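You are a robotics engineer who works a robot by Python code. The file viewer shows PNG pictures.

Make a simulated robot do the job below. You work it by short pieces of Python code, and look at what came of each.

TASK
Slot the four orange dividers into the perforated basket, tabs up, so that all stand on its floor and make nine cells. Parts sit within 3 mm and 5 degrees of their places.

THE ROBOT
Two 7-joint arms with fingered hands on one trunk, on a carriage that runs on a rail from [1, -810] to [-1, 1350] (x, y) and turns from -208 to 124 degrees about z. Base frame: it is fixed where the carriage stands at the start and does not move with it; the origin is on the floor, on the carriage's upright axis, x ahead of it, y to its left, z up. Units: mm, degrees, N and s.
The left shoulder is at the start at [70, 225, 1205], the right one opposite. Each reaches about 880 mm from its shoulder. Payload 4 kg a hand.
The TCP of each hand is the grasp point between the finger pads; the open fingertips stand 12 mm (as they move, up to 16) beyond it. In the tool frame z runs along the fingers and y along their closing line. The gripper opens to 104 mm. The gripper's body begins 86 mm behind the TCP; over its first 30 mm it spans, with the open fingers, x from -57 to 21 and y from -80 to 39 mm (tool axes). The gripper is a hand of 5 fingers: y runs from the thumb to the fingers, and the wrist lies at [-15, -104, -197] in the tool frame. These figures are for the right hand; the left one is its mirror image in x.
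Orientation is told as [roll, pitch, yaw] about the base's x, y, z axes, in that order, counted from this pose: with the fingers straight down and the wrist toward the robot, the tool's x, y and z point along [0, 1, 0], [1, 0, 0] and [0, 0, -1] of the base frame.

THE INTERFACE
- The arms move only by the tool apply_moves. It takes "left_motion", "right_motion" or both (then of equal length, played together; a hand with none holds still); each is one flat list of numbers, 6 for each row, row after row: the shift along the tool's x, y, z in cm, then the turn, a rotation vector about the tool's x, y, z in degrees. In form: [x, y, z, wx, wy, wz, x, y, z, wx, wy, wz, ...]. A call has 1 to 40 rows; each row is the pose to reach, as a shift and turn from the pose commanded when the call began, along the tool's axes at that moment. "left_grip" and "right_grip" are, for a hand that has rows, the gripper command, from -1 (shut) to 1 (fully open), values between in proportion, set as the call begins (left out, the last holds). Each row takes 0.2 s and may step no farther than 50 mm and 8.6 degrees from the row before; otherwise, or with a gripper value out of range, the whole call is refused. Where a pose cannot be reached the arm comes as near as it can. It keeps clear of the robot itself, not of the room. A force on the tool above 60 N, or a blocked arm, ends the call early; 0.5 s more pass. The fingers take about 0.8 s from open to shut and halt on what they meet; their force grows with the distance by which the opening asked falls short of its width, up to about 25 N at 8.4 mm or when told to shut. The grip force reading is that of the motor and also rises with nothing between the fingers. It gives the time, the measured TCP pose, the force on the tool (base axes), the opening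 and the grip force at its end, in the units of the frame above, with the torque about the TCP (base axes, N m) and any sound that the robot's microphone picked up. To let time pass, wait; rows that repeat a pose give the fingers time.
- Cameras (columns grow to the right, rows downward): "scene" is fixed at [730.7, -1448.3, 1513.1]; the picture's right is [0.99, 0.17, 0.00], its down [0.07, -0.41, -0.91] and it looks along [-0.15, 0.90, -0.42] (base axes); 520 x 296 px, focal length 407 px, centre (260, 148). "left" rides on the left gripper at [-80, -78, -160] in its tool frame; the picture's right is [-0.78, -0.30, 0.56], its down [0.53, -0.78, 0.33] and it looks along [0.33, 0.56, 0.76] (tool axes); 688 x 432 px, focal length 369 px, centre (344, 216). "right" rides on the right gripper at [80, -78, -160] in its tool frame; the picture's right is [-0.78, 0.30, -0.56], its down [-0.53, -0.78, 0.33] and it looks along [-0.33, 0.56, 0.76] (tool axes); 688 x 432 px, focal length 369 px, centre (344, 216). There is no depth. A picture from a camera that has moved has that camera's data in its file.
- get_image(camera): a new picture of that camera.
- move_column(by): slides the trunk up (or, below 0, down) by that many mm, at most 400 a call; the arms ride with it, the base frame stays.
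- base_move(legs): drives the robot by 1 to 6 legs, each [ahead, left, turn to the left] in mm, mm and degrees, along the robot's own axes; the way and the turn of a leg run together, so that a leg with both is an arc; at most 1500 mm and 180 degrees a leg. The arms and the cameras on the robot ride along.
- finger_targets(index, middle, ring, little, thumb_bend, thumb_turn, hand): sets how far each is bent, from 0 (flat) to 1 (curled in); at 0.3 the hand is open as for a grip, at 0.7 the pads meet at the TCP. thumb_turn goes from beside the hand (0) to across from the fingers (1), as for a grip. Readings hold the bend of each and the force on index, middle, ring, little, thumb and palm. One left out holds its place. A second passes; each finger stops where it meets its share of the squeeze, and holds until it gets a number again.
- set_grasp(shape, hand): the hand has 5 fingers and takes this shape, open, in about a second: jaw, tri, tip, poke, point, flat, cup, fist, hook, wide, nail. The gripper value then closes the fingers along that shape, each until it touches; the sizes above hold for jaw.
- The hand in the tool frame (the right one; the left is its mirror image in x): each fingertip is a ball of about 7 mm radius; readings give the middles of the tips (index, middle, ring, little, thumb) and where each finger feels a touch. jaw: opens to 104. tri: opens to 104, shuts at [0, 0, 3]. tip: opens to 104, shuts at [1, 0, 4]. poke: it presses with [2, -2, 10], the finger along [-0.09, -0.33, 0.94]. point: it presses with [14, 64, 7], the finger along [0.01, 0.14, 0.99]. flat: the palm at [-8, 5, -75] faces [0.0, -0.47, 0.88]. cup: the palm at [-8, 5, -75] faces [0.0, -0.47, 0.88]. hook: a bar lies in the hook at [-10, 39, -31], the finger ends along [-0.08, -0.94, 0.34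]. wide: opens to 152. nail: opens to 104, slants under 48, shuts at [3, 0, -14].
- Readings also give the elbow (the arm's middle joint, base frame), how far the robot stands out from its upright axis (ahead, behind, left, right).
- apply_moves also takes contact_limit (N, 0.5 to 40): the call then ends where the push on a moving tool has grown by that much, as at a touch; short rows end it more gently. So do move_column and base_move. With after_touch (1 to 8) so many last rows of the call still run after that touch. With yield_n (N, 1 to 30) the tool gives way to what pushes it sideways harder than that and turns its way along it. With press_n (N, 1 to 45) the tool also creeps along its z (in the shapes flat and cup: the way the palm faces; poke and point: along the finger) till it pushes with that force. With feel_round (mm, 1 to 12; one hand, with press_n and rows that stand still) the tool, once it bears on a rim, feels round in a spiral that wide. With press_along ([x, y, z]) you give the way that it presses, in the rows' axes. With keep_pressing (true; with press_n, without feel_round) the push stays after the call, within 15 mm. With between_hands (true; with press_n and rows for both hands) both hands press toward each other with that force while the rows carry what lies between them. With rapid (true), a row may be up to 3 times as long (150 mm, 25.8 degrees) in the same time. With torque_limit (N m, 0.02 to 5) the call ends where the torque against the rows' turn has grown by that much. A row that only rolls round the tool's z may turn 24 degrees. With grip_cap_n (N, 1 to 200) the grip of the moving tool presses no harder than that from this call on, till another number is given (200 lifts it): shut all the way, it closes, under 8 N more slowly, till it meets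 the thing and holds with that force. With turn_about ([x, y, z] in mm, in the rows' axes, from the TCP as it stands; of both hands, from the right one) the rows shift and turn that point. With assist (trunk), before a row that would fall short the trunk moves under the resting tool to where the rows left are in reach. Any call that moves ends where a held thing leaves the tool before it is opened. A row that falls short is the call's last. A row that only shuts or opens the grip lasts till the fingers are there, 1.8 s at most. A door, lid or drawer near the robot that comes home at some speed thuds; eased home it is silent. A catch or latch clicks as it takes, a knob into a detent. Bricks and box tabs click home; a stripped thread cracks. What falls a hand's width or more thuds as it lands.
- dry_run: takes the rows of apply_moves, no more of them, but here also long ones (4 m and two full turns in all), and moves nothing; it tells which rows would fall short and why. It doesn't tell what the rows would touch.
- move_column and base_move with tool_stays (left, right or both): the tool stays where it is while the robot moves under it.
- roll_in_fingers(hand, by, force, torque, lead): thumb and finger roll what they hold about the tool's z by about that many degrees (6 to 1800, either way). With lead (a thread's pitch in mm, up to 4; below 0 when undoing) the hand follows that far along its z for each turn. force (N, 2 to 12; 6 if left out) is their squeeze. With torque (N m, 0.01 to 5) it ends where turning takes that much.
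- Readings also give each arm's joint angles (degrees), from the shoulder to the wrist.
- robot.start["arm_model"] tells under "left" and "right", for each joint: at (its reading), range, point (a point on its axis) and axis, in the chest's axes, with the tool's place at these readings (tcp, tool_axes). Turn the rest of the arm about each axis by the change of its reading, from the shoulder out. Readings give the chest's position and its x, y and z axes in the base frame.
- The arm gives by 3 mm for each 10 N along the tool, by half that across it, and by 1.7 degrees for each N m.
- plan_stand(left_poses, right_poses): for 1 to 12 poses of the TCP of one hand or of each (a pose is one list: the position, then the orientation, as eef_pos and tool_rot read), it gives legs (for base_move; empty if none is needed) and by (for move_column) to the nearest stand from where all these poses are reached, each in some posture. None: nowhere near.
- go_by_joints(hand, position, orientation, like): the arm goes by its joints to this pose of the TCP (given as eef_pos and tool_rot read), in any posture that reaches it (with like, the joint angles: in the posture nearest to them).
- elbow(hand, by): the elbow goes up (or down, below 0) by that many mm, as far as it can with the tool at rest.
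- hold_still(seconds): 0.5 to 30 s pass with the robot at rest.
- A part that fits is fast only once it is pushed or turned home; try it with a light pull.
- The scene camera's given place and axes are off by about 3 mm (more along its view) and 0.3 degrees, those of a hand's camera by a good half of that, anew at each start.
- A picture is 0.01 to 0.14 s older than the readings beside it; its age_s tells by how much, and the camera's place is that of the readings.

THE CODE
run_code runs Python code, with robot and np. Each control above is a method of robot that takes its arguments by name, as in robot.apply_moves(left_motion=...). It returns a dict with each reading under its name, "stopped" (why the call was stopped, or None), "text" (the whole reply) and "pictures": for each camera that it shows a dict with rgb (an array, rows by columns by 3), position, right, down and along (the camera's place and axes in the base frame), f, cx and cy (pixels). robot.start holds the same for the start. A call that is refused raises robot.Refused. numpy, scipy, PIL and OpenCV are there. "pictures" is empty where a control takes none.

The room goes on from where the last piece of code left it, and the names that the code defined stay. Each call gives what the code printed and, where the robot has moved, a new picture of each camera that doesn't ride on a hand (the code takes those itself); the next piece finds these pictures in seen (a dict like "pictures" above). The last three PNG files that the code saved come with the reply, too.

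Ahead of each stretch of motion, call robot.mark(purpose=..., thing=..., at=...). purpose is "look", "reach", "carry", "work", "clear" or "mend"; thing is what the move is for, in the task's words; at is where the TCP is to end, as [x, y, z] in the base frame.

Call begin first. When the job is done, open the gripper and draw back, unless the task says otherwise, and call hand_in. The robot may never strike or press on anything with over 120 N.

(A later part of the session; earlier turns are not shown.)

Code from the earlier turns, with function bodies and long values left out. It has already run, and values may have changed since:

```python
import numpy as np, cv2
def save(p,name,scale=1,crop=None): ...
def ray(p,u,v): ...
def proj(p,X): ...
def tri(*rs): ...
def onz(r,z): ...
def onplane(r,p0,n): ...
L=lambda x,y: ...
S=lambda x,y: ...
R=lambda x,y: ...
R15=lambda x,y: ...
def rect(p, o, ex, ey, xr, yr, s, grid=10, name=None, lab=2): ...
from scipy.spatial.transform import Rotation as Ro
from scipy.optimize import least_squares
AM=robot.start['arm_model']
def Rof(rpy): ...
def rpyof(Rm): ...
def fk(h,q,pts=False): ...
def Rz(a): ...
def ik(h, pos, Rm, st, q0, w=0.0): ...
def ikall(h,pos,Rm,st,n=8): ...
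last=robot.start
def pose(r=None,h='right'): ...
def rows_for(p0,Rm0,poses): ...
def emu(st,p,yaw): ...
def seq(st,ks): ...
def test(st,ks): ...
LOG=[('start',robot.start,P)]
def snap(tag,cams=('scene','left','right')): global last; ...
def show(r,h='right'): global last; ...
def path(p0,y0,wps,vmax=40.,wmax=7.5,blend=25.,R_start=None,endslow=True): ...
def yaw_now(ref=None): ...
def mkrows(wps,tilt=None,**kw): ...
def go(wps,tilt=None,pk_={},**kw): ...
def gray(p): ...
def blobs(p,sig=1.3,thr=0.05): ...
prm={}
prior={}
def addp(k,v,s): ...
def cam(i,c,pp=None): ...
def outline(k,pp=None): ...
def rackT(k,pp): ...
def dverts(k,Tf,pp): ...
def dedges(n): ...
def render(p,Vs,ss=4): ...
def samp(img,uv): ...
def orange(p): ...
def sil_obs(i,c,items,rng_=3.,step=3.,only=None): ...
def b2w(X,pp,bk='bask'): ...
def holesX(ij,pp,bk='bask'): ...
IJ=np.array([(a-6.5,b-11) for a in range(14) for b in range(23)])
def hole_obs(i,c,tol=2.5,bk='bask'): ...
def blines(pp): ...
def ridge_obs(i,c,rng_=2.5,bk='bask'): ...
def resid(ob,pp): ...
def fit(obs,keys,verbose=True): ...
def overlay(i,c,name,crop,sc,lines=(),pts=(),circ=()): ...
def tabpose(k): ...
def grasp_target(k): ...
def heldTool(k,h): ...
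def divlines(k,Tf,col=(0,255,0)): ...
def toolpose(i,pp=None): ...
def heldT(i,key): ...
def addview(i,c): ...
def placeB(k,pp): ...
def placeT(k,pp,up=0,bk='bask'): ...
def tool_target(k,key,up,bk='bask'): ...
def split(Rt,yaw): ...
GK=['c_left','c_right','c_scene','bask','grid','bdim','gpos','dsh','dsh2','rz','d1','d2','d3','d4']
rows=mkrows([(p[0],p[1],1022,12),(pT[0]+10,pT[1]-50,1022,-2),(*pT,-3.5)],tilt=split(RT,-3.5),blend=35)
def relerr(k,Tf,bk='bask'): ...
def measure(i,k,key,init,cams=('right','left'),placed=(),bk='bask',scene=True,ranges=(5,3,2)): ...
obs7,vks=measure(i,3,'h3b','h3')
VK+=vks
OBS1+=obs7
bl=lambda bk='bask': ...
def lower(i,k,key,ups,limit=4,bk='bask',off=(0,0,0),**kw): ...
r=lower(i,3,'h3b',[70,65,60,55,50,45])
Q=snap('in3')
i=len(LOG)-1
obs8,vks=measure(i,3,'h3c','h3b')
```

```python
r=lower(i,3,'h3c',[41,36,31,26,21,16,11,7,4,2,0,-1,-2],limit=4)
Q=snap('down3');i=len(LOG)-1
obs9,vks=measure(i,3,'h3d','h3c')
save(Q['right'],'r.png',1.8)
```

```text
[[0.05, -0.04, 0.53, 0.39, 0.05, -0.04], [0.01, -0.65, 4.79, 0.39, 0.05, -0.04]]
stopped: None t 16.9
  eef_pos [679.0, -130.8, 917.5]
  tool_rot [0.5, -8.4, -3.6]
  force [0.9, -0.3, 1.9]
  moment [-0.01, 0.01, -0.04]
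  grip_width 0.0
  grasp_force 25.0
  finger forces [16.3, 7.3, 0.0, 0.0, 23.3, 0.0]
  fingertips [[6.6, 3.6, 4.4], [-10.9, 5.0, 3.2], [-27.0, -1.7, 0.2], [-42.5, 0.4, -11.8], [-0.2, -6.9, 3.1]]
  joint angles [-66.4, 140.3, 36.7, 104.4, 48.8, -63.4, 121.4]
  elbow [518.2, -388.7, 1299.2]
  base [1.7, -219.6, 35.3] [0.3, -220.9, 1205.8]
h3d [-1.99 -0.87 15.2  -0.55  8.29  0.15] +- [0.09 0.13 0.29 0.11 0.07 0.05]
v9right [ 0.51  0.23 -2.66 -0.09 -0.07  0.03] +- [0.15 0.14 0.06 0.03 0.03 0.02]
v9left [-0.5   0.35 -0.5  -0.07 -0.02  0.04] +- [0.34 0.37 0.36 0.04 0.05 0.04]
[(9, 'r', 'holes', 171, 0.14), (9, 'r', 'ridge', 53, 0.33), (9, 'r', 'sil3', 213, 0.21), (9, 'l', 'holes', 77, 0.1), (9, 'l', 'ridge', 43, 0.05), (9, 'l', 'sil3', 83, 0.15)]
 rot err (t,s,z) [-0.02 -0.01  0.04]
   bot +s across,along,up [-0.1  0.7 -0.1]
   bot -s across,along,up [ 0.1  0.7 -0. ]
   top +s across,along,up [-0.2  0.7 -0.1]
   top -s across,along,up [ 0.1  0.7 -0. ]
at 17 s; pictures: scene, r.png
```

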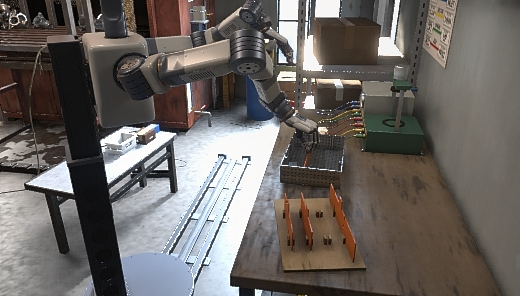

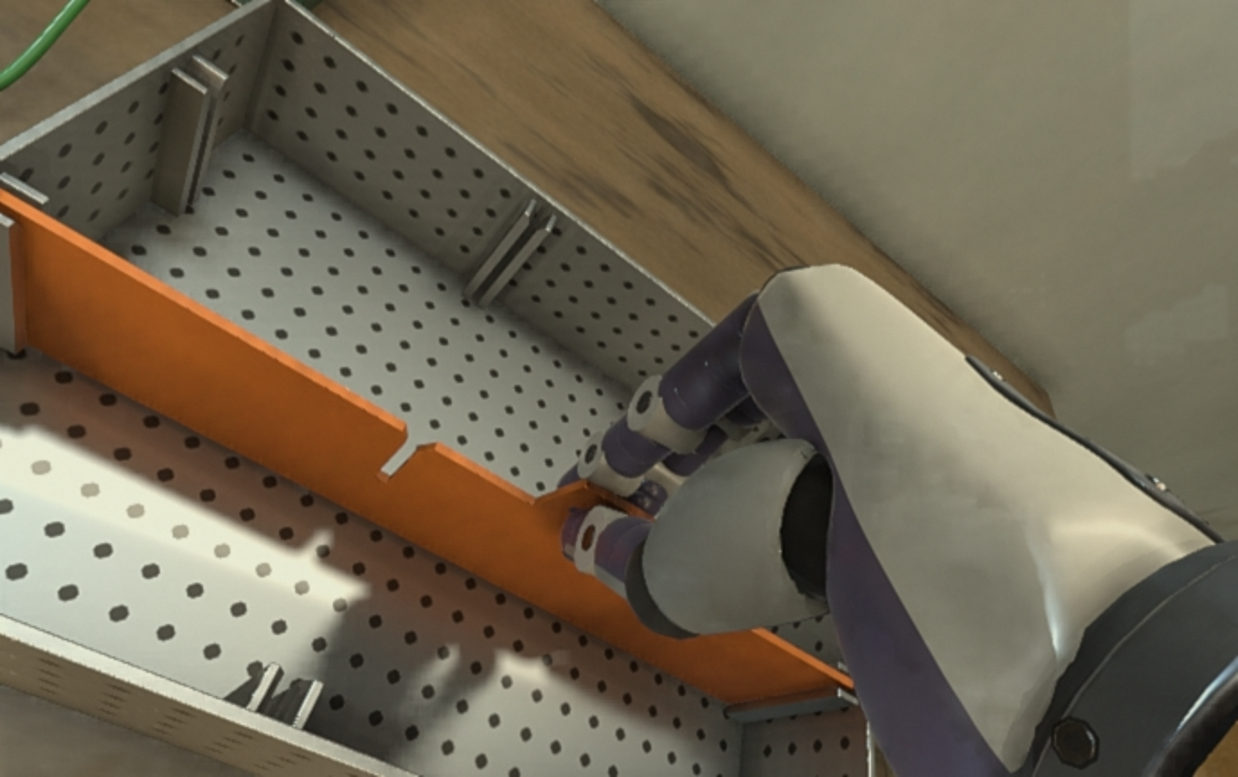

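```python
def tilted(yaw,t): return Rof([0,0,yaw])@Ro.from_euler('x',t,degrees=True).as_matrix()
HN=np.array([-2.5,-1.6,14.3,0,8,0])
def grasp_pose(k,h=HN):
    Rd,td=rackT(k,prm);Rd=Rz(prm['d%d'%k][2]);Rl,tl=heldTool(k,h);Rt=Rd@Rl.T;return td-Rt@tl,Rt
g1,Rg1=grasp_pose(1);print(g1,rpyof(Rg1),split(Rg1,12))
prm['hn']=HN.copy()
p0,Rm0=pose()
pT,RT=tool_target(1,'hn',75);pF,_=tool_target(1,'hn',0);print(pT,rpyof(RT))
W=[(p0+[0,0,45],Rm0),(g1+[0,0,45],Rg1),(g1,Rg1),(g1+[0,0,100],Rg1),((g1+pT)/2*[1,1,0]+[0,0,1025],tilted(-40,-8)),(pT+[0,0,30],RT),(pT,RT),(pF,RT),(pT,RT)]
print(robot.dry_run(right_motion=rows_for(p0,Rm0,W))['text'])
```

```text
[ 646.8 -512.7  922. ] [-0.  -8.  12.1] [-8.   0.  -0.1]
[ 712.6 -189.7  993.5] [  0.   -8.  -93.5]
right hand would fall short: row 6, 7, 8, 9 (row 6: joint 1, 2 at its end (1 is at the shoulder); short by 32.0 mm and 10.0 degrees; another posture of the arm reaches the last pose; with assist the robot looks for a place from which the rows are in reach)
right fingertips at the last pose, as now bent (base frame): [[719.0, -195.0, 987.0], [701.0, -195.0, 989.0], [686.0, -188.0, 991.0], [670.0, -187.0, 1004.0], [713.0, -184.0, 988.0]]
at 17 s; pictures: scene
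```

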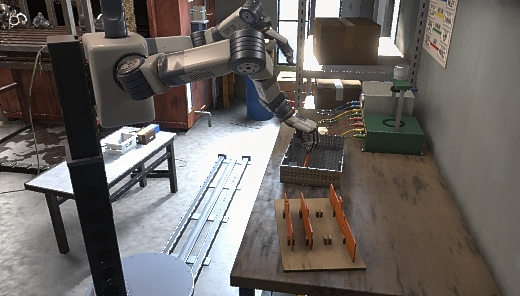

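```python
def stand_now():
    b=last['robot x, y, heading'];return (b[1],b[2],last['chest position'][2])
def E(st,p,Rm):
    s0=stand_now();dR=Rz(s0[1]-st[1])
    return dR@(np.array(p,float)-[0,st[0],st[2]])+[0,s0[0],s0[2]],dR@Rm
def dry(W):
    p0,Rm0=pose()
    try: t=robot.dry_run(right_motion=rows_for(p0,Rm0,W))['text'].split('\n')[0]
    except Exception as ex: return str(ex)
    return 'OK' if t.startswith('every') else t[t.find('(row'):].split('; another')[0].split('; with assist')[0].replace('(1 is at the shoulder)','').replace('at its end','')[:70]
def d1seq(st,t=-8,midyaw=-40,stp=None):
    stp=stp or st
    p0,Rm0=pose();Rp=tilted(-93.5,t)
    return [(p0+[0,0,45],Rm0)]+[E(stp,*w) for w in [(g1+[0,0,45],Rg1),(g1,Rg1),(g1+[0,0,100],Rg1)]]+[E(st,*w) for w in [((g1+pT)/2*[1,1,0]+[0,0,1025],tilted(midyaw,t)),(pT+[0,0,30],Rp),(pT,Rp),(pF,Rp),(pT,Rp)]]
s0=stand_now();print(s0)
for t,my in ((-8,-80),(-8,0),(-4,-40),(0,-40)): print(t,my,dry(d1seq(s0,t,my)))
for st in [(-220,35,1130),(-220,35,1280),(-220,35,1350),(-160,35,1205),(-100,35,1205),(-300,35,1205),(-220,25,1205),(-150,25,1205),(-150,15,1205),(-100,20,1205)]:
    print(st,dry(d1seq(st)))
```

```text
(-219.6, 35.3, 1205.8)
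-8 -80 (row 6: joint 1, 2  ; short by 43.0 mm and 3.0 degrees
-8 0 (row 6: joint 1, 2  ; short by 25.0 mm and 14.0 degrees
-4 -40 (row 6: joint 1, 2  ; short by 23.0 mm and 7.0 degrees
0 -40 (row 6: joint 1, 2  ; short by 13.0 mm and 4.0 degrees
(-220, 35, 1130) (row 6: joint 2, 6  ; short by 29.0 mm and 10.0 degrees
(-220, 35, 1280) (row 6: joint 1, 2  ; short by 58.0 mm and 18.0 degrees
(-220, 35, 1350) (row 6: joint 1, 2  ; short by 95.0 mm and 31.0 degrees
(-160, 35, 1205) (row 7: joint 1, 2  ; short by 21.0 mm and 0.0 degrees
(-100, 35, 1205) (row 8: joint 1, 2  ; short by 18.0 mm and 0.0 degrees
(-300, 35, 1205) (row 6: joint 1, 2  ; short by 80.0 mm and 26.0 degrees
(-220, 25, 1205) (row 6: joint 1, 2  ; short by 91.0 mm and 30.0 degrees
(-150, 25, 1205) (row 6: joint 1, 2  ; short by 54.0 mm and 17.0 degrees
(-150, 15, 1205) (row 6: joint 1, 2  ; short by 111.0 mm and 36.0 degrees
(-100, 20, 1205) (row 6: joint 1, 2  ; short by 58.0 mm and 18.0 degrees
at 17 s; pictures: scene
```

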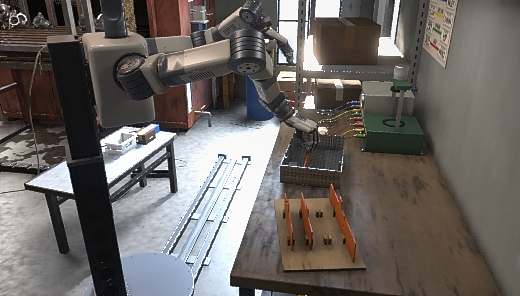

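```python
def manifold(pos,Rm,st,q0,h='right',dphi=15):
    # postures by swivel angle of the elbow (0 = down, + = outward), following from q0
    Rb=Rz(st[1]);pl_=Rb.T@(np.array(pos)-np.array([0,st[0],st[2]]));Rl=Rb.T@Rm
    def swiv(q):
        _,_,P_=fk(h,q,True);s,el,w=P_[1],P_[3],P_[5];a=(w-s)/np.linalg.norm(w-s)
        d=np.array([0,0,-1.]);d-=a*(d@a);d/=np.linalg.norm(d);o=np.cross(d,a)*(1 if h=='right' else -1)
        return np.degrees(np.arctan2((el-s)@o,(el-s)@d))
    def solve(q,phi):
        def f(q):
            p,Rq=fk(h,q);return np.r_[p-pl_,Ro.from_matrix(Rq@Rl.T).as_rotvec()*300,0 if phi is None else ((swiv(q)-phi+180)%360-180)*2]
        r=least_squares(f,q,max_nfev=60);return r.x,np.linalg.norm(r.fun)
    rg=np.array(AM[h]['range']);out=[];q=np.array(q0,float)
    wrap=lambda x:(x+180)%360-180
    for phi in range(0,360,dphi):
        q,er=solve(q,phi)
        if er>1: continue
        for a in (0,1):
            for b in (0,1):
                v=q.copy()
                if a: v[0]+=180;v[1]=180-v[1];v[2]+=180
                if b: v[4]+=180;v[5]=-v[5];v[6]+=180
                v=wrap(v);m=np.minimum(v-rg[:,0],rg[:,1]-v).min()
                if m>0: out.append((phi,v,m,Rb@fk(h,v,True)[2][3]+[0,st[0],st[2]]))
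    return out
def pm(out,sel=lambda q:True):
    for phi,v,m,el in out:
        if sel(v): print('  ',phi,v.round(0),'margin %.0f'%m,el.round(0))
qn=last['right_joint angles']
print('D1 pre');pm(manifold(g1+[0,0,45],Rg1,s0,[-24,60,40,100,65,-66,6],dphi=20),lambda q:q[5]<0)
print('D1 place');pm(manifold(pF,RT,s0,[-24,60,40,100,65,-66,6],dphi=20))
```

```text
D1 pre
   0 [  12.   24.   63.  115.   29. -103.  -25.] margin 12 [ 335. -447.  911.]
   20 [ -4.  32.  59. 115.  41. -93. -11.] margin 22 [ 291. -528.  927.]
   40 [-21.  41.  57. 115.  51. -80.   1.] margin 29 [ 258. -601.  972.]
   40 [ 159.  139. -123.  115.   51.  -80.    1.] margin 8 [ 258. -601.  972.]
   60 [-41.  49.  60. 115.  58. -66.  11.] margin 25 [ 237. -657. 1042.]
   60 [ 139.  131. -120.  115.   58.  -66.   11.] margin 16 [ 237. -658. 1043.]
   80 [-66.  57.  68. 115.  63. -51.  21.] margin 0 [ 233. -691. 1128.]
   80 [ 114.  123. -112.  115.   63.  -51.   21.] margin 24 [ 233. -691. 1129.]
   100 [ 84. 119. -97. 115.  65. -36.  32.] margin 28 [ 245. -698. 1220.]
   120 [ 50. 120. -79. 115.  59. -21.  50.] margin 27 [ 272. -677. 1306.]
   140 [ 20. 125. -66. 115.  14.  -9. 106.] margin 22 [ 310. -631. 1376.]
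   180 [ 158.   39.  123.  115.  -64.  -32. -152.] margin 12 [ 403. -487. 1438.]
   180 [ -22.  141.  -57.  115.  -64.  -32. -152.] margin 6 [ 403. -487. 1438.]
   200 [ 141.   30.  121.  115.  -63.  -47. -140.] margin 26 [ 447. -407. 1422.]
   220 [ 125.   22.  116.  115.  -59.  -62. -130.] margin 29 [ 481. -334. 1376.]
   240 [ 109.   16.  110.  115.  -53.  -77. -120.] margin 29 [ 501. -277. 1306.]
   260 [  93.   11.  102.  115.  -44.  -90. -108.] margin 25 [ 506. -243. 1220.]
   280 [  77.    9.   93.  115.  -33. -100.  -95.] margin 15 [ 494. -236. 1128.]
   300 [  60.    9.   85.  115.  -18. -108.  -78.] margin 7 [ 467. -257. 1042.]
   320 [  44.   12.   76.  115.   -2. -111.  -60.] margin 4 [ 428. -303.  972.]
   340 [  28.   17.   69.  115.   14. -109.  -42.] margin 6 [ 382. -370.  927.]
D1 place
   120 [  93.   27. -123.   52.   90. -107.  150.] margin 8 [ 521. -294. 1213.]
   120 [  93.   27. -123.   52.  -90.  107.  -30.] margin 8 [ 521. -294. 1213.]
   140 [ 100.   21. -144.   52.  108.  -98.  149.] margin 3 [ 511. -267. 1246.]
   140 [ 100.   21. -144.   52.  -72.   98.  -31.] margin 3 [ 511. -267. 1246.]
   220 [100. -11. 142.  52.   2.  79. -59.] margin 5 [ 429. -126. 1246.]
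   240 [  93.  -17.  122.   52. -158.  -80.  112.] margin 6 [ 410. -105. 1213.]
   240 [ 93. -17. 122.  52.  22.  80. -68.] margin 6 [ 410. -105. 1213.]
   260 [  85.  -20.  102.   52. -139.  -85.  104.] margin 3 [ 396.  -96. 1172.]
   260 [ 85. -20. 102.  52.  41.  85. -76.] margin 3 [ 396.  -96. 1172.]
   280 [  76.  -20.   80.   52. -121.  -92.   98.] margin 3 [ 389.  -99. 1129.]
   280 [ 76. -20.  80.  52.  59.  92. -82.] margin 3 [ 389.  -99. 1129.]
   300 [  67.  -17.   59.   52. -104. -100.   95.] margin 6 [ 391. -116. 1088.]
   300 [ 67. -17.  59.  52.  76. 100. -85.] margin 6 [ 391. -116. 1088.]
   320 [  61.  -12.   40.   52.  -86. -109.   94.] margin 6 [ 400. -143. 1055.]
   320 [ 61. -12.  40.  52.  94. 109. -86.] margin 6 [ 400. -143. 1055.]
at 17 s; pictures: none, as the robot has not moved
```

```python
def zero_cfg(h):
    m=AM[h];Rm=np.eye(3);t=np.zeros(3);A=[];P_=[]
    for i in range(7):
        a=np.array(m['axis'][i]);a/=np.linalg.norm(a);p=np.array(m['point'][i])
        P_.append(Rm@p+t);A.append(Rm@a)
        r=Ro.from_rotvec(a*np.radians(-m['at'][i])).as_matrix();t=t+Rm@(p-r@p);Rm=Rm@r
    return np.array(A),np.array(P_),Rm@np.array(m['tcp'])+t,Rm@np.array(m['tool_axes']).T
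for h in ('right',):
    for x in zero_cfg(h): print(np.array2string(x,precision=3))
```

```text
[[ 0. -1.  0.]
 [-1.  0.  0.]
 [-0.  0. -1.]
 [ 0. -1. -0.]
 [ 0.  0. -1.]
 [ 0. -1. -0.]
 [ 0.  0. -1.]]
[[  70.    -155.       0.   ]
 [  70.    -225.       0.   ]
 [  69.991 -224.957 -101.991]
 [  90.032 -225.02  -340.03 ]
 [  70.027 -224.973 -442.466]
 [  70.01  -224.928 -660.002]
 [  70.027 -224.917 -714.982]]
[  34.794 -209.873 -880.379]
[[-0.     0.799 -0.602]
 [ 1.     0.     0.   ]
 [ 0.    -0.602 -0.799]]
at 17 s; pictures: none, as the robot has not moved
```

```python
Z=zero_cfg('right');SH=np.array([70,-225,0.]);WT=Z[3].T@(np.array([70,-225,-660.])-Z[2]);RG=np.array(AM['right']['range'])
Ry=lambda a:Ro.from_euler('y',a,degrees=True).as_matrix()
def aik(pos,Rm,st,phis=np.arange(0,360,5.)):
    Rb=Rz(st[1]);p=Rb.T@(np.array(pos)-[0,st[0],st[2]]);Rl=Rb.T@Rm;w=p+Rl@WT-SH;d=np.linalg.norm(w)
    l1=np.hypot(20,340);l2=np.hypot(20,320);c=(d*d-l1*l1-l2*l2)/(2*l1*l2)
    if abs(c)>1: return []
    q4=np.degrees(np.arccos(c)+np.arctan2(20,340)+np.arctan2(20,320))
    e0=np.array([20,0,-340.]);w0=e0+Ry(-q4)@np.array([-20,0,-320.])
    a0=w0/d;b0=e0-a0*(e0@a0);b0/=np.linalg.norm(b0);F0=np.array([a0,b0,np.cross(a0,b0)]).T
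    a=w/d;dn=np.array([0,0,-1.]);dn-=a*(dn@a);dn/=np.linalg.norm(dn);o=np.cross(dn,a)
    b=np.cos(np.radians(phis))[:,None]*dn+np.sin(np.radians(phis))[:,None]*o
    F=np.stack([np.broadcast_to(a,b.shape),b,np.cross(a,b)],2);Rs=F@F0.T
    q123=-Ro.from_matrix(Rs).as_euler('YXZ',degrees=True)
    Rw=np.transpose(Rs@Ry(-q4),(0,2,1))@(Rl@Z[3].T);q567=-Ro.from_matrix(Rw).as_euler('ZYZ',degrees=True)
    el=(Rs@e0+SH)@Rb.T+[0,st[0],st[2]];out=[]
    for j,phi in enumerate(phis):
        for A in (0,1):
            for B in (0,1):
                v=np.r_[q123[j],q4,q567[j]]
                if A: v[0]+=180;v[1]=180-v[1];v[2]+=180
                if B: v[4]+=180;v[5]=-v[5];v[6]+=180
                v=(v+180)%360-180;m=np.minimum(v-RG[:,0],RG[:,1]-v).min()
                if m>0: out.append((phi,v,m,el[j]))
    return out
import warnings;warnings.filterwarnings('ignore')
pm(aik(g1+[0,0,45],Rg1,s0,np.array([20.])))
def best(ps,st):
    ms=[]
    for p,Rm in ps:
        o=[x for x in aik(p,Rm,st) if x[1][1]<90];ms.append(max([x[2] for x in o]) if o else -1)
    return min(ms)
g4,Rg4=grasp_pose(4);g2,Rg2=grasp_pose(2)
def plc(k,t):
    prm['tmp']=np.array([-2.5,-1.6,14.3,0,t,0]);return [tool_target(k,'tmp',u) for u in (0,75)]
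sets={'D1pick':[(g1,Rg1),(g1+[0,0,90],Rg1)],'D1place':plc(1,8),'D4pick':[(g4,Rg4),(g4+[0,0,90],Rg4)],'D4pl0':plc(4,0),'D4pl4':plc(4,4),'D4pl8':plc(4,8),'D2pick':[(g2,Rg2),(g2+[0,0,90],Rg2)],'D2place':plc(2,8)}
print(list(sets))
for cz in (1205,1280):
  for hd in (20,35,50,62,72):
    for y in (-300,-220,-140,-60,20):
        print((y,hd,cz),['%3.0f'%best(v,(y,hd,cz)) for v in sets.values()])
```

```text
20.0 [ -4.  32.  59. 115.  41. -93. -11.] margin 22 [ 291. -528.  927.]
   20.0 [  -4.   32.   59.  115. -139.   93.  169.] margin 3 [ 291. -528.  927.]
['D1pick', 'D1place', 'D4pick', 'D4pl0', 'D4pl4', 'D4pl8', 'D2pick', 'D2place']
(-300, 20, 1205) [' 28', ' -1', ' 61', ' -1', ' -1', ' -1', ' 40', ' 27']
(-220, 20, 1205) [' 33', ' -1', ' 64', ' -1', ' -1', ' -1', ' 46', ' 46']
(-140, 20, 1205) [' 41', ' 10', ' 68', ' -1', ' -1', ' -1', ' 54', ' 51']
(-60, 20, 1205) [' 45', ' 12', ' 57', ' -1', ' -1', ' -1', ' 54', ' 53']
(20, 20, 1205) [' 46', ' 13', ' 38', ' -1', ' -1', ' -1', ' 55', ' 51']
(-300, 35, 1205) [' 22', ' 11', ' 50', ' -1', ' -1', ' -1', ' 33', ' 58']
(-220, 35, 1205) [' 28', '  9', ' 52', ' -1', ' -1', ' -1', ' 40', ' 56']
(-140, 35, 1205) [' 38', ' 11', ' 49', ' -1', ' -1', ' -1', ' 42', ' 53']
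(-60, 35, 1205) [' 39', ' 14', ' 48', ' -1', ' -1', ' -1', ' 44', ' 50']
(20, 35, 1205) [' 39', ' 20', ' 43', ' -1', ' -1', ' -1', ' 43', ' 50']
(-300, 50, 1205) [' 20', ' 16', ' 44', ' -1', ' -1', ' -1', ' 31', ' 60']
(-220, 50, 1205) [' 29', ' 18', ' 44', ' -1', ' -1', ' -1', ' 40', ' 57']
(-140, 50, 1205) [' 37', ' 21', ' 44', '  5', ' -1', ' -1', ' 39', ' 52']
(-60, 50, 1205) [' 33', ' 26', ' 43', '  7', ' -1', ' -1', ' 37', ' 42']
(20, 50, 1205) [' 27', ' 32', ' 35', '  8', ' -1', ' -1', ' 31', ' 32']
(-300, 62, 1205) [' 23', ' 24', ' 40', ' -1', ' -1', ' -1', ' 34', ' 57']
(-220, 62, 1205) [' 33', ' 27', ' 44', '  7', '  0', ' -1', ' 36', ' 46']
(-140, 62, 1205) [' 28', ' 31', ' 42', ' 11', '  4', ' -1', ' 30', ' 34']
(-60, 62, 1205) [' 21', ' 37', ' 37', ' 13', '  6', ' -1', ' 25', ' 33']
(20, 62, 1205) [' 12', ' 44', ' -1', ' 12', '  3', ' -1', '  3', ' 29']
(-300, 72, 1205) [' 27', ' 33', ' 45', '  7', ' -1', ' -1', ' 35', ' 41']
(-220, 72, 1205) [' 25', ' 36', ' 39', ' 12', '  5', ' -1', ' 29', ' 35']
(-140, 72, 1205) [' 20', ' 41', ' 33', ' 15', '  8', ' -1', ' 19', ' 32']
(-60, 72, 1205) [' 11', ' 47', ' 12', ' 14', '  6', ' -1', '  8', ' 28']
(20, 72, 1205) [' -1', ' 48', ' -1', ' 11', '  2', ' -1', ' -1', ' 20']
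(-300, 20, 1280) [' 30', ' -1', ' 63', ' -1', ' -1', ' -1', ' 42', ' -1']
(-220, 20, 1280) [' 35', ' -1', ' 66', ' -1', ' -1', ' -1', ' 48', ' 36']
(-140, 20, 1280) [' 43', ' 13', ' 62', ' -1', ' -1', ' -1', ' 56', ' 47']
(-60, 20, 1280) [' 50', ' 15', ' 50', ' -1', ' -1', ' -1', ' 60', ' 52']
(20, 20, 1280) [' 50', ' 16', ' 26', ' -1', ' -1', ' -1', ' 47', ' 51']
(-300, 35, 1280) [' 24', ' -1', ' 52', ' -1', ' -1', ' -1', ' 35', ' 50']
(-220, 35, 1280) [' 31', ' 12', ' 56', ' -1', ' -1', ' -1', ' 42', ' 60']
(-140, 35, 1280) [' 40', ' 13', ' 55', ' -1', ' -1', ' -1', ' 43', ' 56']
(-60, 35, 1280) [' 38', ' 16', ' 54', ' -1', ' -1', ' -1', ' 44', ' 58']
(20, 35, 1280) [' 41', ' 21', ' 33', ' -1', ' -1', ' -1', ' 42', ' 59']
(-300, 50, 1280) [' 22', ' 17', ' 45', ' -1', ' -1', ' -1', ' 33', ' 63']
(-220, 50, 1280) [' 31', ' 18', ' 44', ' -1', ' -1', ' -1', ' 42', ' 59']
(-140, 50, 1280) [' 40', ' 22', ' 43', ' -1', ' -1', ' -1', ' 42', ' 55']
(-60, 50, 1280) [' 37', ' 26', ' 42', ' 10', ' -1', ' -1', ' 41', ' 46']
(20, 50, 1280) [' 34', ' 32', ' 21', ' 10', ' -1', ' -1', ' 35', ' 37']
(-300, 62, 1280) [' 25', ' 25', ' 41', ' -1', ' -1', ' -1', ' 36', ' 60']
(-220, 62, 1280) [' 35', ' 27', ' 46', ' 11', ' -1', ' -1', ' 40', ' 49']
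(-140, 62, 1280) [' 31', ' 31', ' 45', ' 13', '  7', ' -1', ' 36', ' 39']
(-60, 62, 1280) [' 27', ' 36', ' 39', ' 14', '  8', ' -1', ' 31', ' 33']
(20, 62, 1280) [' 18', ' 42', ' -1', ' 14', ' -1', ' -1', ' -1', ' 31']
(-300, 72, 1280) [' 30', ' 33', ' 45', ' 11', ' -1', ' -1', ' 38', ' 46']
(-220, 72, 1280) [' 28', ' 36', ' 43', ' 13', '  7', ' -1', ' 33', ' 38']
(-140, 72, 1280) [' 26', ' 40', ' 34', ' 16', '  9', ' -1', ' 24', ' 34']
(-60, 72, 1280) [' 18', ' 44', ' 18', ' 18', '  9', ' -1', ' 15', ' 32']
(20, 72, 1280) [' -1', ' 44', ' -1', ' 15', ' -1', ' -1', ' -1', ' 25']
at 17 s; pictures: none, as the robot has not moved
```

```python
S2=(-180,68,1205)
ph=np.arange(0,360,20.)
for nm,(p_,R_) in [('D1place',sets['D1place'][0]),('D4pick',sets['D4pick'][0]),('D4pl0',sets['D4pl0'][0]),('D4pl0up',sets['D4pl0'][1]),('D2pick',sets['D2pick'][0]),('D2place',sets['D2place'][0])]:
    print(nm);pm(aik(p_,R_,S2,ph),lambda q:True)
print(dry(d1seq(S2,stp=s0)),dry(d1seq((-190,60,1205),stp=s0)),dry(d1seq((-190,50,1205),stp=s0)))
```

```text
.  87.  90.] margin 14 [ 564. -213. 1119.]
   300.0 [ 36.  57. 121.  77. -15. -92. -78.] margin 23 [ 541. -224. 1059.]
   320.0 [ 18.  51. 119.  77.   1. -94. -66.] margin 21 [ 509. -252. 1009.]
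   340.0 [  2.  45. 115.  77.  17. -92. -53.] margin 23 [ 470. -294.  977.]
   340.0 [   2.   45.  115.   77. -163.   92.  127.] margin 1 [ 470. -294.  977.]
D4pl0
   100.0 [  61.   82.  -73.   44.  116. -110. -146.] margin 5 [ 568. -267. 1177.]
   100.0 [ 61.  82. -73.  44. -64. 110.  34.] margin 5 [ 568. -267. 1177.]
   120.0 [ 105.   80. -136.   44.  133. -103. -150.] margin 11 [ 571. -254. 1211.]
   120.0 [ 105.   80. -136.   44.  -47.  103.   30.] margin 11 [ 571. -254. 1211.]
   140.0 [ -60.  107.   11.   44.  151.  -99. -157.] margin 6 [ 572. -230. 1239.]
   140.0 [-60. 107.  11.  44. -29.  99.  23.] margin 6 [ 572. -230. 1239.]
   160.0 [-60. 114.  -8.  44. -12.  96.  16.] margin 6 [ 571. -198. 1257.]
   180.0 [-64. 121. -23.  44.   6.  96.   8.] margin 2 [ 568. -162. 1263.]
   200.0 [110.  53. 144.  44.  24.  98.   1.] margin 3 [ 564. -127. 1257.]
   220.0 [102.  47. 131.  44.  41. 102.  -6.] margin 13 [ 557.  -96. 1239.]
   240.0 [  94.   43.  118.   44. -122. -108.  169.] margin 3 [ 551.  -73. 1211.]
   240.0 [ 94.  43. 118.  44.  58. 108. -11.] margin 7 [ 551.  -73. 1211.]
   260.0 [  85.   40.  106.   44. -105. -115.  166.] margin 0 [ 545.  -61. 1177.]
   260.0 [ 85.  40. 106.  44.  75. 115. -14.] margin 0 [ 545.  -61. 1177.]
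D4pl0up
   120.0 [ -39.  103.   12.   47.  137. -109. -148.] margin 6 [ 566. -262. 1255.]
   120.0 [-39. 103.  12.  47. -43. 109.  32.] margin 6 [ 566. -262. 1255.]
   140.0 [ -38.  111.   -8.   47.  153. -104. -155.] margin 11 [ 564. -237. 1285.]
   140.0 [-38. 111.  -8.  47. -27. 104.  25.] margin 11 [ 564. -237. 1285.]
   160.0 [-43. 118. -22.  47. -11. 101.  17.] margin 14 [ 560. -202. 1305.]
   180.0 [130.  55. 146.  47.   6. 101.   9.] margin 1 [ 556. -164. 1312.]
   180.0 [-50. 125. -34.  47.   6. 101.   9.] margin 14 [ 556. -164. 1312.]
   200.0 [122.  49. 134.  47.  23. 103.   1.] margin 12 [ 552. -125. 1305.]
   200.0 [-58. 131. -46.  47.  23. 103.   1.] margin 8 [ 552. -125. 1305.]
   220.0 [113.  44. 122.  47.  39. 107.  -6.] margin 8 [ 548.  -91. 1285.]
   240.0 [ 103.   41.  110.   47. -125. -113.  168.] margin 2 [ 544.  -66. 1255.]
   240.0 [103.  41. 110.  47.  55. 113. -12.] margin 2 [ 544.  -66. 1255.]
D2pick
   0.0 [-18.  33. 121.  85.  38. -95. -47.] margin 20 [ 385. -364.  947.]
   0.0 [ -18.   33.  121.   85. -142.   95.  133.] margin 20 [ 385. -364.  947.]
   0.0 [162. 147. -59.  85.  38. -95. -47.] margin 0 [ 385. -364.  947.]
   0.0 [ 162.  147.  -59.   85. -142.   95.  133.] margin 0 [ 385. -364.  947.]
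   20.0 [-32.  27. 113.  85.  52. -85. -37.] margin 30 [ 334. -414.  960.]
   20.0 [ -32.   27.  113.   85. -128.   85.  143.] margin 29 [ 334. -414.  960.]
   40.0 [-46.  23. 103.  85.  65. -73. -30.] margin 20 [ 293. -461.  995.]
   40.0 [ -46.   23.  103.   85. -115.   73.  150.] margin 20 [ 293. -461.  995.]
   60.0 [-60.  21.  94.  85.  78. -60. -25.] margin 6 [ 266. -501. 1049.]
   60.0 [ -60.   21.   94.   85. -102.   60.  155.] margin 6 [ 266. -501. 1049.]
   140.0 [  65.  145. -123.   85.   13.   17.   93.] margin 2 [ 336. -508. 1308.]
   160.0 [  52.  137. -130.   85. -122.  -25. -119.] margin 10 [ 387. -471. 1343.]
   160.0 [  52.  137. -130.   85.   58.   25.   61.] margin 10 [ 387. -471. 1343.]
   180.0 [  37.  128. -134.   85. -100.  -38. -128.] margin 13 [ 441. -425. 1355.]
   180.0 [  37.  128. -134.   85.   80.   38.   52.] margin 13 [ 441. -425. 1355.]
   200.0 [  20.  119. -135.   85.  -85.  -52. -129.] margin 12 [ 492. -375. 1343.]
   200.0 [  20.  119. -135.   85.   95.   52.   51.] margin 12 [ 492. -375. 1343.]
   220.0 [  -3.  110. -129.   85.  -72.  -66. -126.] margin 18 [ 533. -327. 1308.]
   220.0 [  -3.  110. -129.   85.  108.   66.   54.] margin 18 [ 533. -327. 1308.]
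   240.0 [ 136.   76.   76.   85.  -59.  -78. -120.] margin 34 [ 560. -288. 1253.]
   240.0 [136.  76.  76.  85. 121.  78.  60.] margin 34 [ 560. -288. 1253.]
   240.0 [ -44.  104. -104.   85.  -59.  -78. -120.] margin 22 [ 560. -288. 1253.]
   240.0 [ -44.  104. -104.   85.  121.   78.   60.] margin 22 [ 560. -288. 1253.]
   260.0 [  81.   75.  113.   85.  -46.  -89. -111.] margin 26 [ 569. -261. 1187.]
   260.0 [ 81.  75. 113.  85. 134.  89.  69.] margin 26 [ 569. -261. 1187.]
   280.0 [  46.   68.  132.   85.  -31.  -98. -100.] margin 15 [ 560. -250. 1116.]
   280.0 [ 46.  68. 132.  85. 149.  98.  80.] margin 15 [ 560. -250. 1116.]
   300.0 [  25.   59.  135.   85.  -14. -103.  -87.] margin 12 [ 532. -257. 1049.]
   320.0 [   9.   49.  133.   85.    4. -105.  -73.] margin 10 [ 490. -280.  995.]
   340.0 [  -5.   41.  128.   85.   22. -101.  -59.] margin 14 [ 439. -317.  960.]
   340.0 [  -5.   41.  128.   85. -158.  101.  121.] margin 6 [ 439. -317.  960.]
D2place
   0.0 [  14.   32.   66.   89.   50. -112.  -63.] margin 3 [ 445. -205.  937.]
   0.0 [  14.   32.   66.   89. -130.  112.  117.] margin 3 [ 445. -205.  937.]
   20.0 [  -1.   39.   59.   89.   66. -100.  -55.] margin 15 [ 446. -279.  950.]
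   20.0 [  -1.   39.   59.   89. -114.  100.  125.] margin 15 [ 446. -279.  950.]
   40.0 [-17.  46.  55.  89.  80. -86. -51.] margin 29 [ 452. -345.  987.]
   40.0 [ -17.   46.   55.   89. -100.   86.  129.] margin 29 [ 452. -345.  987.]
   40.0 [ 163.  134. -125.   89.   80.  -86.  -51.] margin 7 [ 452. -345.  987.]
   40.0 [ 163.  134. -125.   89. -100.   86.  129.] margin 7 [ 452. -345.  987.]
   60.0 [-34.  54.  54.  89.  94. -72. -50.] margin 32 [ 463. -394. 1043.]
   60.0 [-34.  54.  54.  89. -86.  72. 130.] margin 32 [ 463. -394. 1043.]
   60.0 [ 146.  126. -126.   89.   94.  -72.  -50.] margin 21 [ 463. -394. 1043.]
   60.0 [ 146.  126. -126.   89.  -86.   72.  130.] margin 21 [ 463. -394. 1043.]
   80.0 [-55.  62.  57.  89. 109. -57. -53.] margin 11 [ 478. -420. 1112.]
   80.0 [-55.  62.  57.  89. -71.  57. 127.] margin 11 [ 478. -420. 1112.]
   80.0 [ 125.  118. -123.   89.  109.  -57.  -53.] margin 24 [ 478. -420. 1112.]
   80.0 [ 125.  118. -123.   89.  -71.   57.  127.] margin 24 [ 478. -420. 1112.]
   100.0 [  96.  112. -111.   89.  128.  -45.  -62.] margin 35 [ 494. -420. 1186.]
   100.0 [  96.  112. -111.   89.  -52.   45.  118.] margin 35 [ 494. -420. 1186.]
   120.0 [ 57. 109. -89.  89. 156. -36. -80.] margin 8 [ 509. -395. 1255.]
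   120.0 [ 57. 109. -89.  89. -24.  36. 100.] margin 38 [ 509. -395. 1255.]
   140.0 [ 19. 112. -68.  89.  10.  34.  75.] margin 35 [ 523. -347. 1312.]
   160.0 [ -10.  119.  -57.   89. -139.  -40. -126.] margin 25 [ 532. -281. 1349.]
   160.0 [-10. 119. -57.  89.  41.  40.  54.] margin 28 [ 532. -281. 1349.]
   180.0 [ 149.   54.  126.   89. -116.  -52. -138.] margin 21 [ 537. -207. 1362.]
   180.0 [149.  54. 126.  89.  64.  52.  42.] margin 21 [ 537. -207. 1362.]
   180.0 [ -31.  126.  -54.   89. -116.  -52. -138.] margin 21 [ 537. -207. 1362.]
   180.0 [-31. 126. -54.  89.  64.  52.  42.] margin 21 [ 537. -207. 1362.]
   200.0 [ 132.   46.  125.   89. -100.  -66. -144.] margin 22 [ 536. -133. 1349.]
   200.0 [132.  46. 125.  89.  80.  66.  36.] margin 22 [ 536. -133. 1349.]
   200.0 [ -48.  134.  -55.   89. -100.  -66. -144.] margin 13 [ 536. -133. 1349.]
   200.0 [-48. 134. -55.  89.  80.  66.  36.] margin 13 [ 536. -133. 1349.]
   220.0 [ 117.   38.  120.   89.  -86.  -80. -144.] margin 27 [ 530.  -67. 1312.]
   220.0 [117.  38. 120.  89.  94.  80.  36.] margin 27 [ 530.  -67. 1312.]
   220.0 [ -63.  142.  -60.   89.  -86.  -80. -144.] margin 3 [ 530.  -67. 1312.]
   220.0 [-63. 142. -60.  89.  94.  80.  36.] margin 3 [ 530.  -67. 1312.]
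   240.0 [ 102.   32.  114.   89.  -72.  -94. -141.] margin 21 [ 519.  -18. 1255.]
   240.0 [102.  32. 114.  89. 108.  94.  39.] margin 21 [ 519.  -18. 1255.]
   260.0 [  87.   27.  107.   89.  -57. -107. -135.] margin 8 [ 505.    8. 1186.]
   260.0 [ 87.  27. 107.  89. 123. 107.  45.] margin 8 [ 505.    8. 1186.]
OK OK OK
at 17 s; pictures: scene
```

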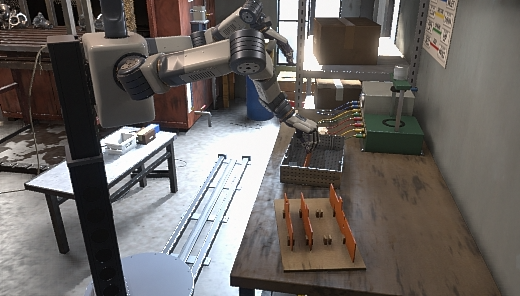

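```python
def d4seq(st,t=0,first=False,k=1):
    (pf,Rp),(pu,_)=plc(4,t)
    W=[(g4+[0,0,45],Rg4),(g4,Rg4),(g4+[0,0,100],Rg4),(np.array([740,-320,1025.]),tilted(90,-4)),(pu+[-10,0,30],Rp),(pu+[-10,0,0],Rp),(pf,Rp),(pf+[0,0,45],Rp)]
    return [E(st,*w) for w in W]
def rest(st,t=0,stp=None):
    W=d1seq(st,stp=stp)[:-1]+[E(st,pF+[0,0,45],RT),E(st,np.array([750,-330,975.]),tilted(-40,-8))]+d4seq(st,t)
    return W
for st in [(-180,68,1205),(-220,65,1205),(-140,65,1205),(-200,60,1205),(-140,60,1205),(-220,72,1205),(-180,68,1160),(-180,68,1250)]:
    print(st,'A',dry(rest(st)),'| B',dry(rest(st,stp=s0)),'| t4',dry(rest(st,4,stp=s0)))
```

```text
(-180, 68, 1205) A (row 6: joint 1, 6  ; short by 130.0 mm and 42.0 degrees | B OK | t4 (row 17: joint 1  ; short by 15.0 mm and 0.0 degrees
(-220, 65, 1205) A (row 6: joint 1, 6  ; short by 141.0 mm and 46.0 degrees | B OK | t4 (row 15: joint 6  ; short by 46.0 mm and 22.0 degrees
(-140, 65, 1205) A (row 6: joint 1, 6  ; short by 118.0 mm and 39.0 degrees | B OK | t4 (row 17: joint 1  ; short by 15.0 mm and 0.0 degrees
(-200, 60, 1205) A (row 6: joint 1, 6  ; short by 135.0 mm and 44.0 degrees | B OK | t4 OK
(-140, 60, 1205) A (row 6: joint 1, 6  ; short by 118.0 mm and 39.0 degrees | B (row 15: joint 6  ; short by 48.0 mm and 23.0 degrees | t4 (row 15: joint 6  ; short by 63.0 mm and 31.0 degrees
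(-220, 72, 1205) A (row 2: joint 4  ; short by 490.0 mm and 13.0 degrees | B OK | t4 (row 17: joint 1  ; short by 15.0 mm and 0.0 degrees
(-180, 68, 1160) A (row 2: joint 4  ; short by 467.0 mm and 11.0 degrees | B OK | t4 OK
(-180, 68, 1250) A (row 6: joint 1, 6  ; short by 109.0 mm and 36.0 degrees | B OK | t4 OK
at 17 s; pictures: scene
```

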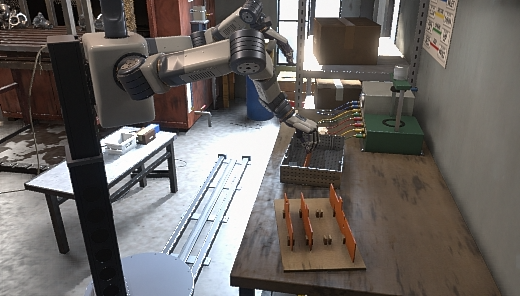

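```python
p,Rm=pose()
robot.mark(purpose='clear',thing='long orange divider with both slots up',at=[round(p[0]),round(p[1]),965])
r=robot.apply_moves(right_motion=[0]*6,right_grip=-0.45);show(r)
if r['right_grip_width']>15:
    robot.mark(purpose='reach',thing='short orange divider with one slot up and one down',at=[round(x) for x in g1])
    p,Rm=pose()
    r=go([(p[0],p[1],985,-3.6),(g1[0],g1[1]+30,985,12),(g1[0],g1[1],g1[2]+38,12.1)],tilt=split(Rg1,12.1),pk_=dict(blend=30))
    Q=snap('pre1');i=len(LOG)-1
    save(Q['right'],'r.png',1.8);save(Q['left'],'l.png',4,(500,50,688,330))
```

```text
stopped: None t 18.1
  eef_pos [678.0, -129.8, 916.3]
  tool_rot [0.5, -8.3, -3.6]
  force [-0.2, 0.9, -0.5]
  moment [-0.02, 0.04, -0.01]
  grip_width 28.5
  grasp_force 0.0
  finger forces [0.0, 0.0, 0.0, 0.1, 0.0, 0.1]
  fingertips [[5.9, 22.0, 4.7], [-11.2, 21.3, 3.5], [-28.7, 20.6, -0.4], [-43.6, 23.2, -11.8], [0.1, -23.6, 2.6]]
  joint angles [-66.5, 140.2, 36.7, 104.4, 48.7, -63.3, 121.5]
  elbow [515.2, -387.3, 1296.9]
  base [1.7, -219.6, 35.3] [0.4, -220.9, 1205.8]
stopped: None t 21.4
  eef_pos [648.7, -516.0, 960.1]
  tool_rot [0.1, -8.0, 12.2]
  force [0.3, 0.8, 0.1]
  moment [0.0, 0.0, -0.02]
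  grip_width 28.6
  grasp_force 0.1
  finger forces [0.0, 0.1, 0.0, 0.0, 0.1, 0.0]
  fingertips [[5.9, 22.0, 4.7], [-11.2, 21.3, 3.5], [-28.1, 22.1, 0.5], [-43.0, 23.7, -11.9], [0.6, -21.7, 2.8]]
  joint angles [-40.8, 48.8, 59.1, 114.0, 57.5, -65.8, 10.6]
  elbow [235.3, -659.8, 1038.9]
  base [1.7, -219.6, 35.3] [0.1, -219.7, 1206.3]
at 21 s; pictures: scene, r.png, l.png
```

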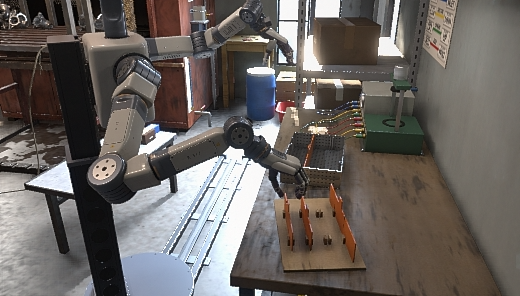

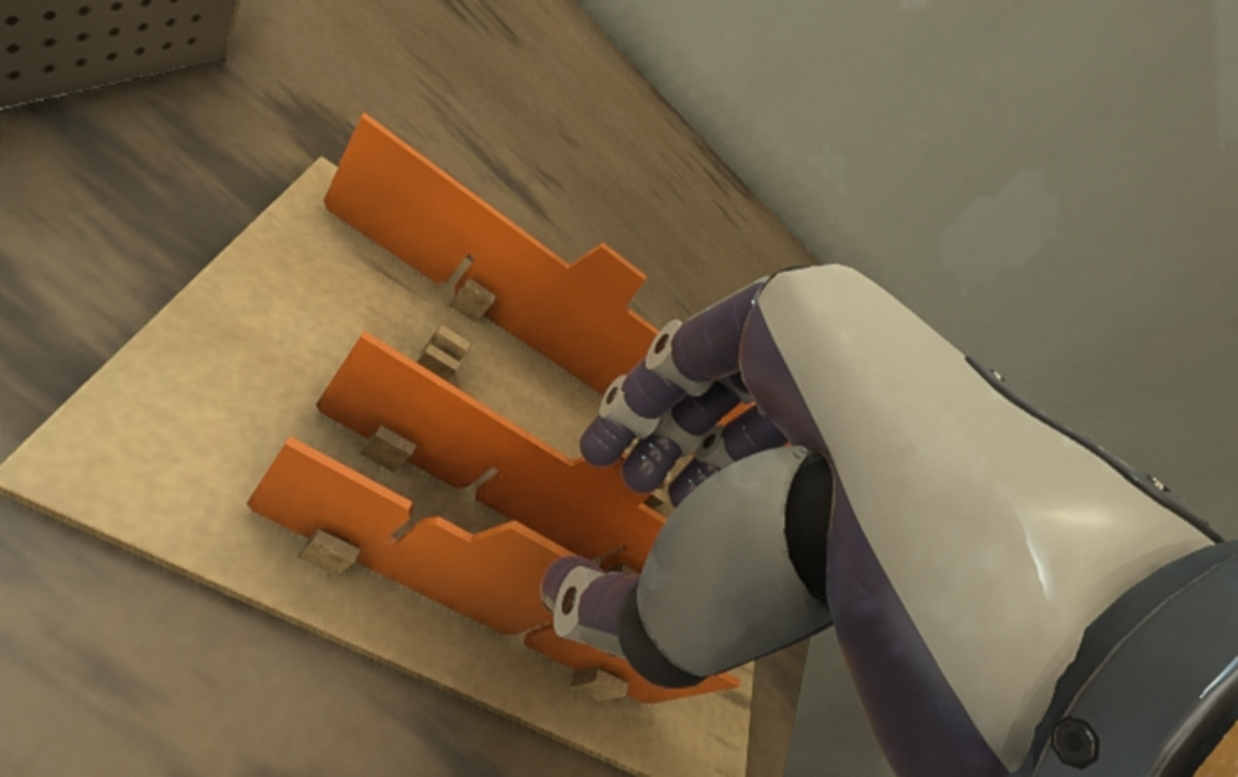

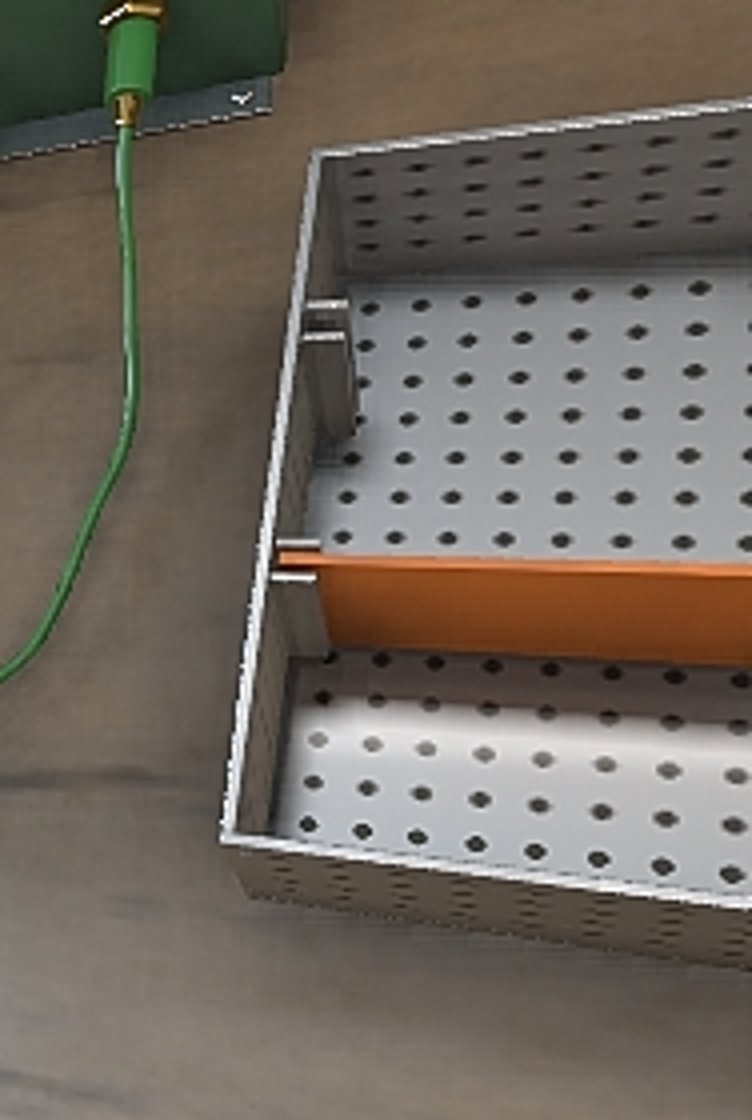

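```python
def locate(i,ks,ranges=(6,4,2.5)):
    vk=addview(i,'right');prior[vk]=(np.zeros(6),np.array([1.]*3+[.15]*3))
    for rg_ in ranges:
        obs=sil_obs(i,'right',[(k,rackT) for k in ks],rng_=rg_);fit(obs,[vk],verbose=rg_==ranges[-1])
    return obs,vk
def descend(i,gp,Rg,grip=-0.52):
    p0,Rm0=toolpose(i);print('visual tool',p0,rpyof(Rm0),'target',gp)
    dz=p0[2]-gp[2];poses=[(gp+[0,0,dz*f],Rg) for f in (.8,.5,.22,.06,0)]
    r=robot.apply_moves(right_motion=rows_for(p0,Rm0,poses),right_grip=grip);show(r);return r
obs10,vk=locate(i,(1,2,4))
r=descend(i,g1,Rg1)
if r['stopped'] is None and np.abs(r['right_force']).max()<3:
    r=robot.apply_moves(right_motion=[0]*6,right_grip=-1);show(r);print(r.get('right_touch'))
Q=snap('grip1',('right',));i=len(LOG)-1
save(Q['right'],'r.png',1.8)
```

```text
v10right [-0.04 -1.08 -0.12 -0.04 -0.18  0.03] +- [0.23 0.16 0.1  0.03 0.04 0.03]
[(10, 'r', 'sil1', 155, 0.17), (10, 'r', 'sil2', 108, 0.2), (10, 'r', 'sil4', 163, 0.15)]
visual tool [ 648.9 -514.8  960.2] [ 0.2 -7.9 12.2] target [ 646.8 -512.7  922. ]
stopped: None t 22.7
  eef_pos [645.0, -511.5, 921.3]
  tool_rot [0.1, -8.0, 12.2]
  force [0.1, 0.4, -0.8]
  moment [-0.02, -0.01, 0.01]
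  grip_width 24.0
  grasp_force 0.1
  finger forces [0.0, 0.1, 0.0, 0.0, 0.1, 0.0]
  fingertips [[6.0, 19.4, 3.7], [-11.1, 19.6, 4.3], [-27.2, 19.9, 0.2], [-42.5, 22.0, -12.0], [0.4, -20.1, 3.0]]
  joint angles [-40.2, 45.9, 53.9, 113.1, 54.0, -61.0, 9.9]
  elbow [225.5, -650.1, 1026.8]
  base [1.7, -219.6, 35.3] [-0.0, -219.8, 1206.3]
stopped: None t 24.4
  eef_pos [645.1, -511.4, 921.2]
  tool_rot [0.1, -8.0, 12.1]
  force [-0.3, -0.1, 0.0]
  moment [0.0, 0.01, -0.03]
  grip_width 0.3
  grasp_force 24.8
  finger forces [12.9, 6.2, 0.1, 0.0, 18.7, 0.1]
  fingertips [[6.8, 4.3, 3.5], [-10.9, 6.1, 3.9], [-28.2, 1.5, 0.1], [-44.1, 2.0, -11.4], [1.0, -6.5, 1.5]]
  joint angles [-40.2, 45.9, 53.9, 113.1, 54.0, -61.0, 10.0]
  elbow [225.5, -650.1, 1026.8]
  base [1.7, -219.6, 35.3] [0.1, -219.8, 1206.3]
[[6.9, 0.9, 3.2], [-9.9, 1.4, 2.6], None, None, [0.7, -0.7, 1.9]]
at 24 s; pictures: scene, r.png
```

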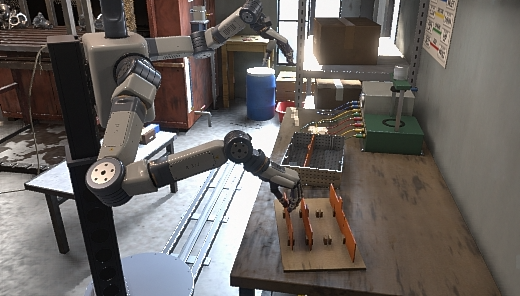

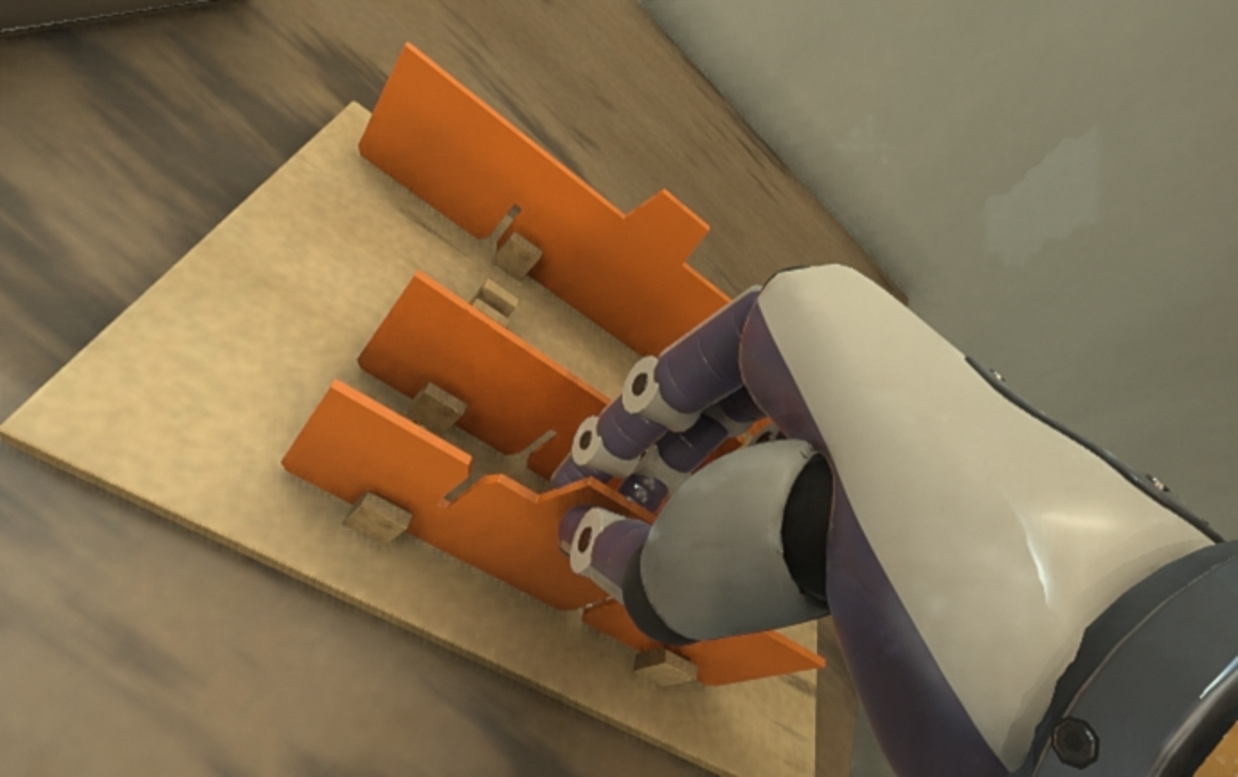

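```python
S2=(-180,68,stand_now()[2])
pH,RH=tool_target(1,'hn',98)
pe,Re=E(S2,pH,RH);print(pe,rpyof(Re))
ye=rpyof(Re)[2];p,_=pose()
rows=mkrows([(p[0],p[1],1012,12.1),(pe[0],pe[1],pe[2],ye)],tilt=split(Re,ye),blend=22,wmax=8)
print(len(rows)//6,robot.dry_run(right_motion=rows)['text'])
W=[(p+[0,0,90],Rg1),((p+pe)/2*[1,1,0]+[0,0,1015],tilted((12+ye)/2,-8)),(pe,Re),E(S2,pF,RT),E(S2,pF+[0,0,45],RT),E(S2,np.array([750,-330,975.]),tilted(-40,-8))]
print(dry(W+d4seq(S2,0)),dry(W+d4seq(S2,3)))
```

```text
[ 594.5 -612.7 1016.5] [   0.    -8.  -126.2]
21 every row is in reach
right fingertips at the last pose, as now bent (base frame): [[597.0, -622.0, 1014.0], [583.0, -612.0, 1014.0], [572.0, -597.0, 1017.0], [560.0, -588.0, 1029.0], [599.0, -609.0, 1014.0]]
(row 11: joint 5, 7  ; short by 7.0 mm and 4.0 degrees (row 11: joint 5, 7  ; short by 6.0 mm and 4.0 degrees
at 24 s; pictures: scene
```

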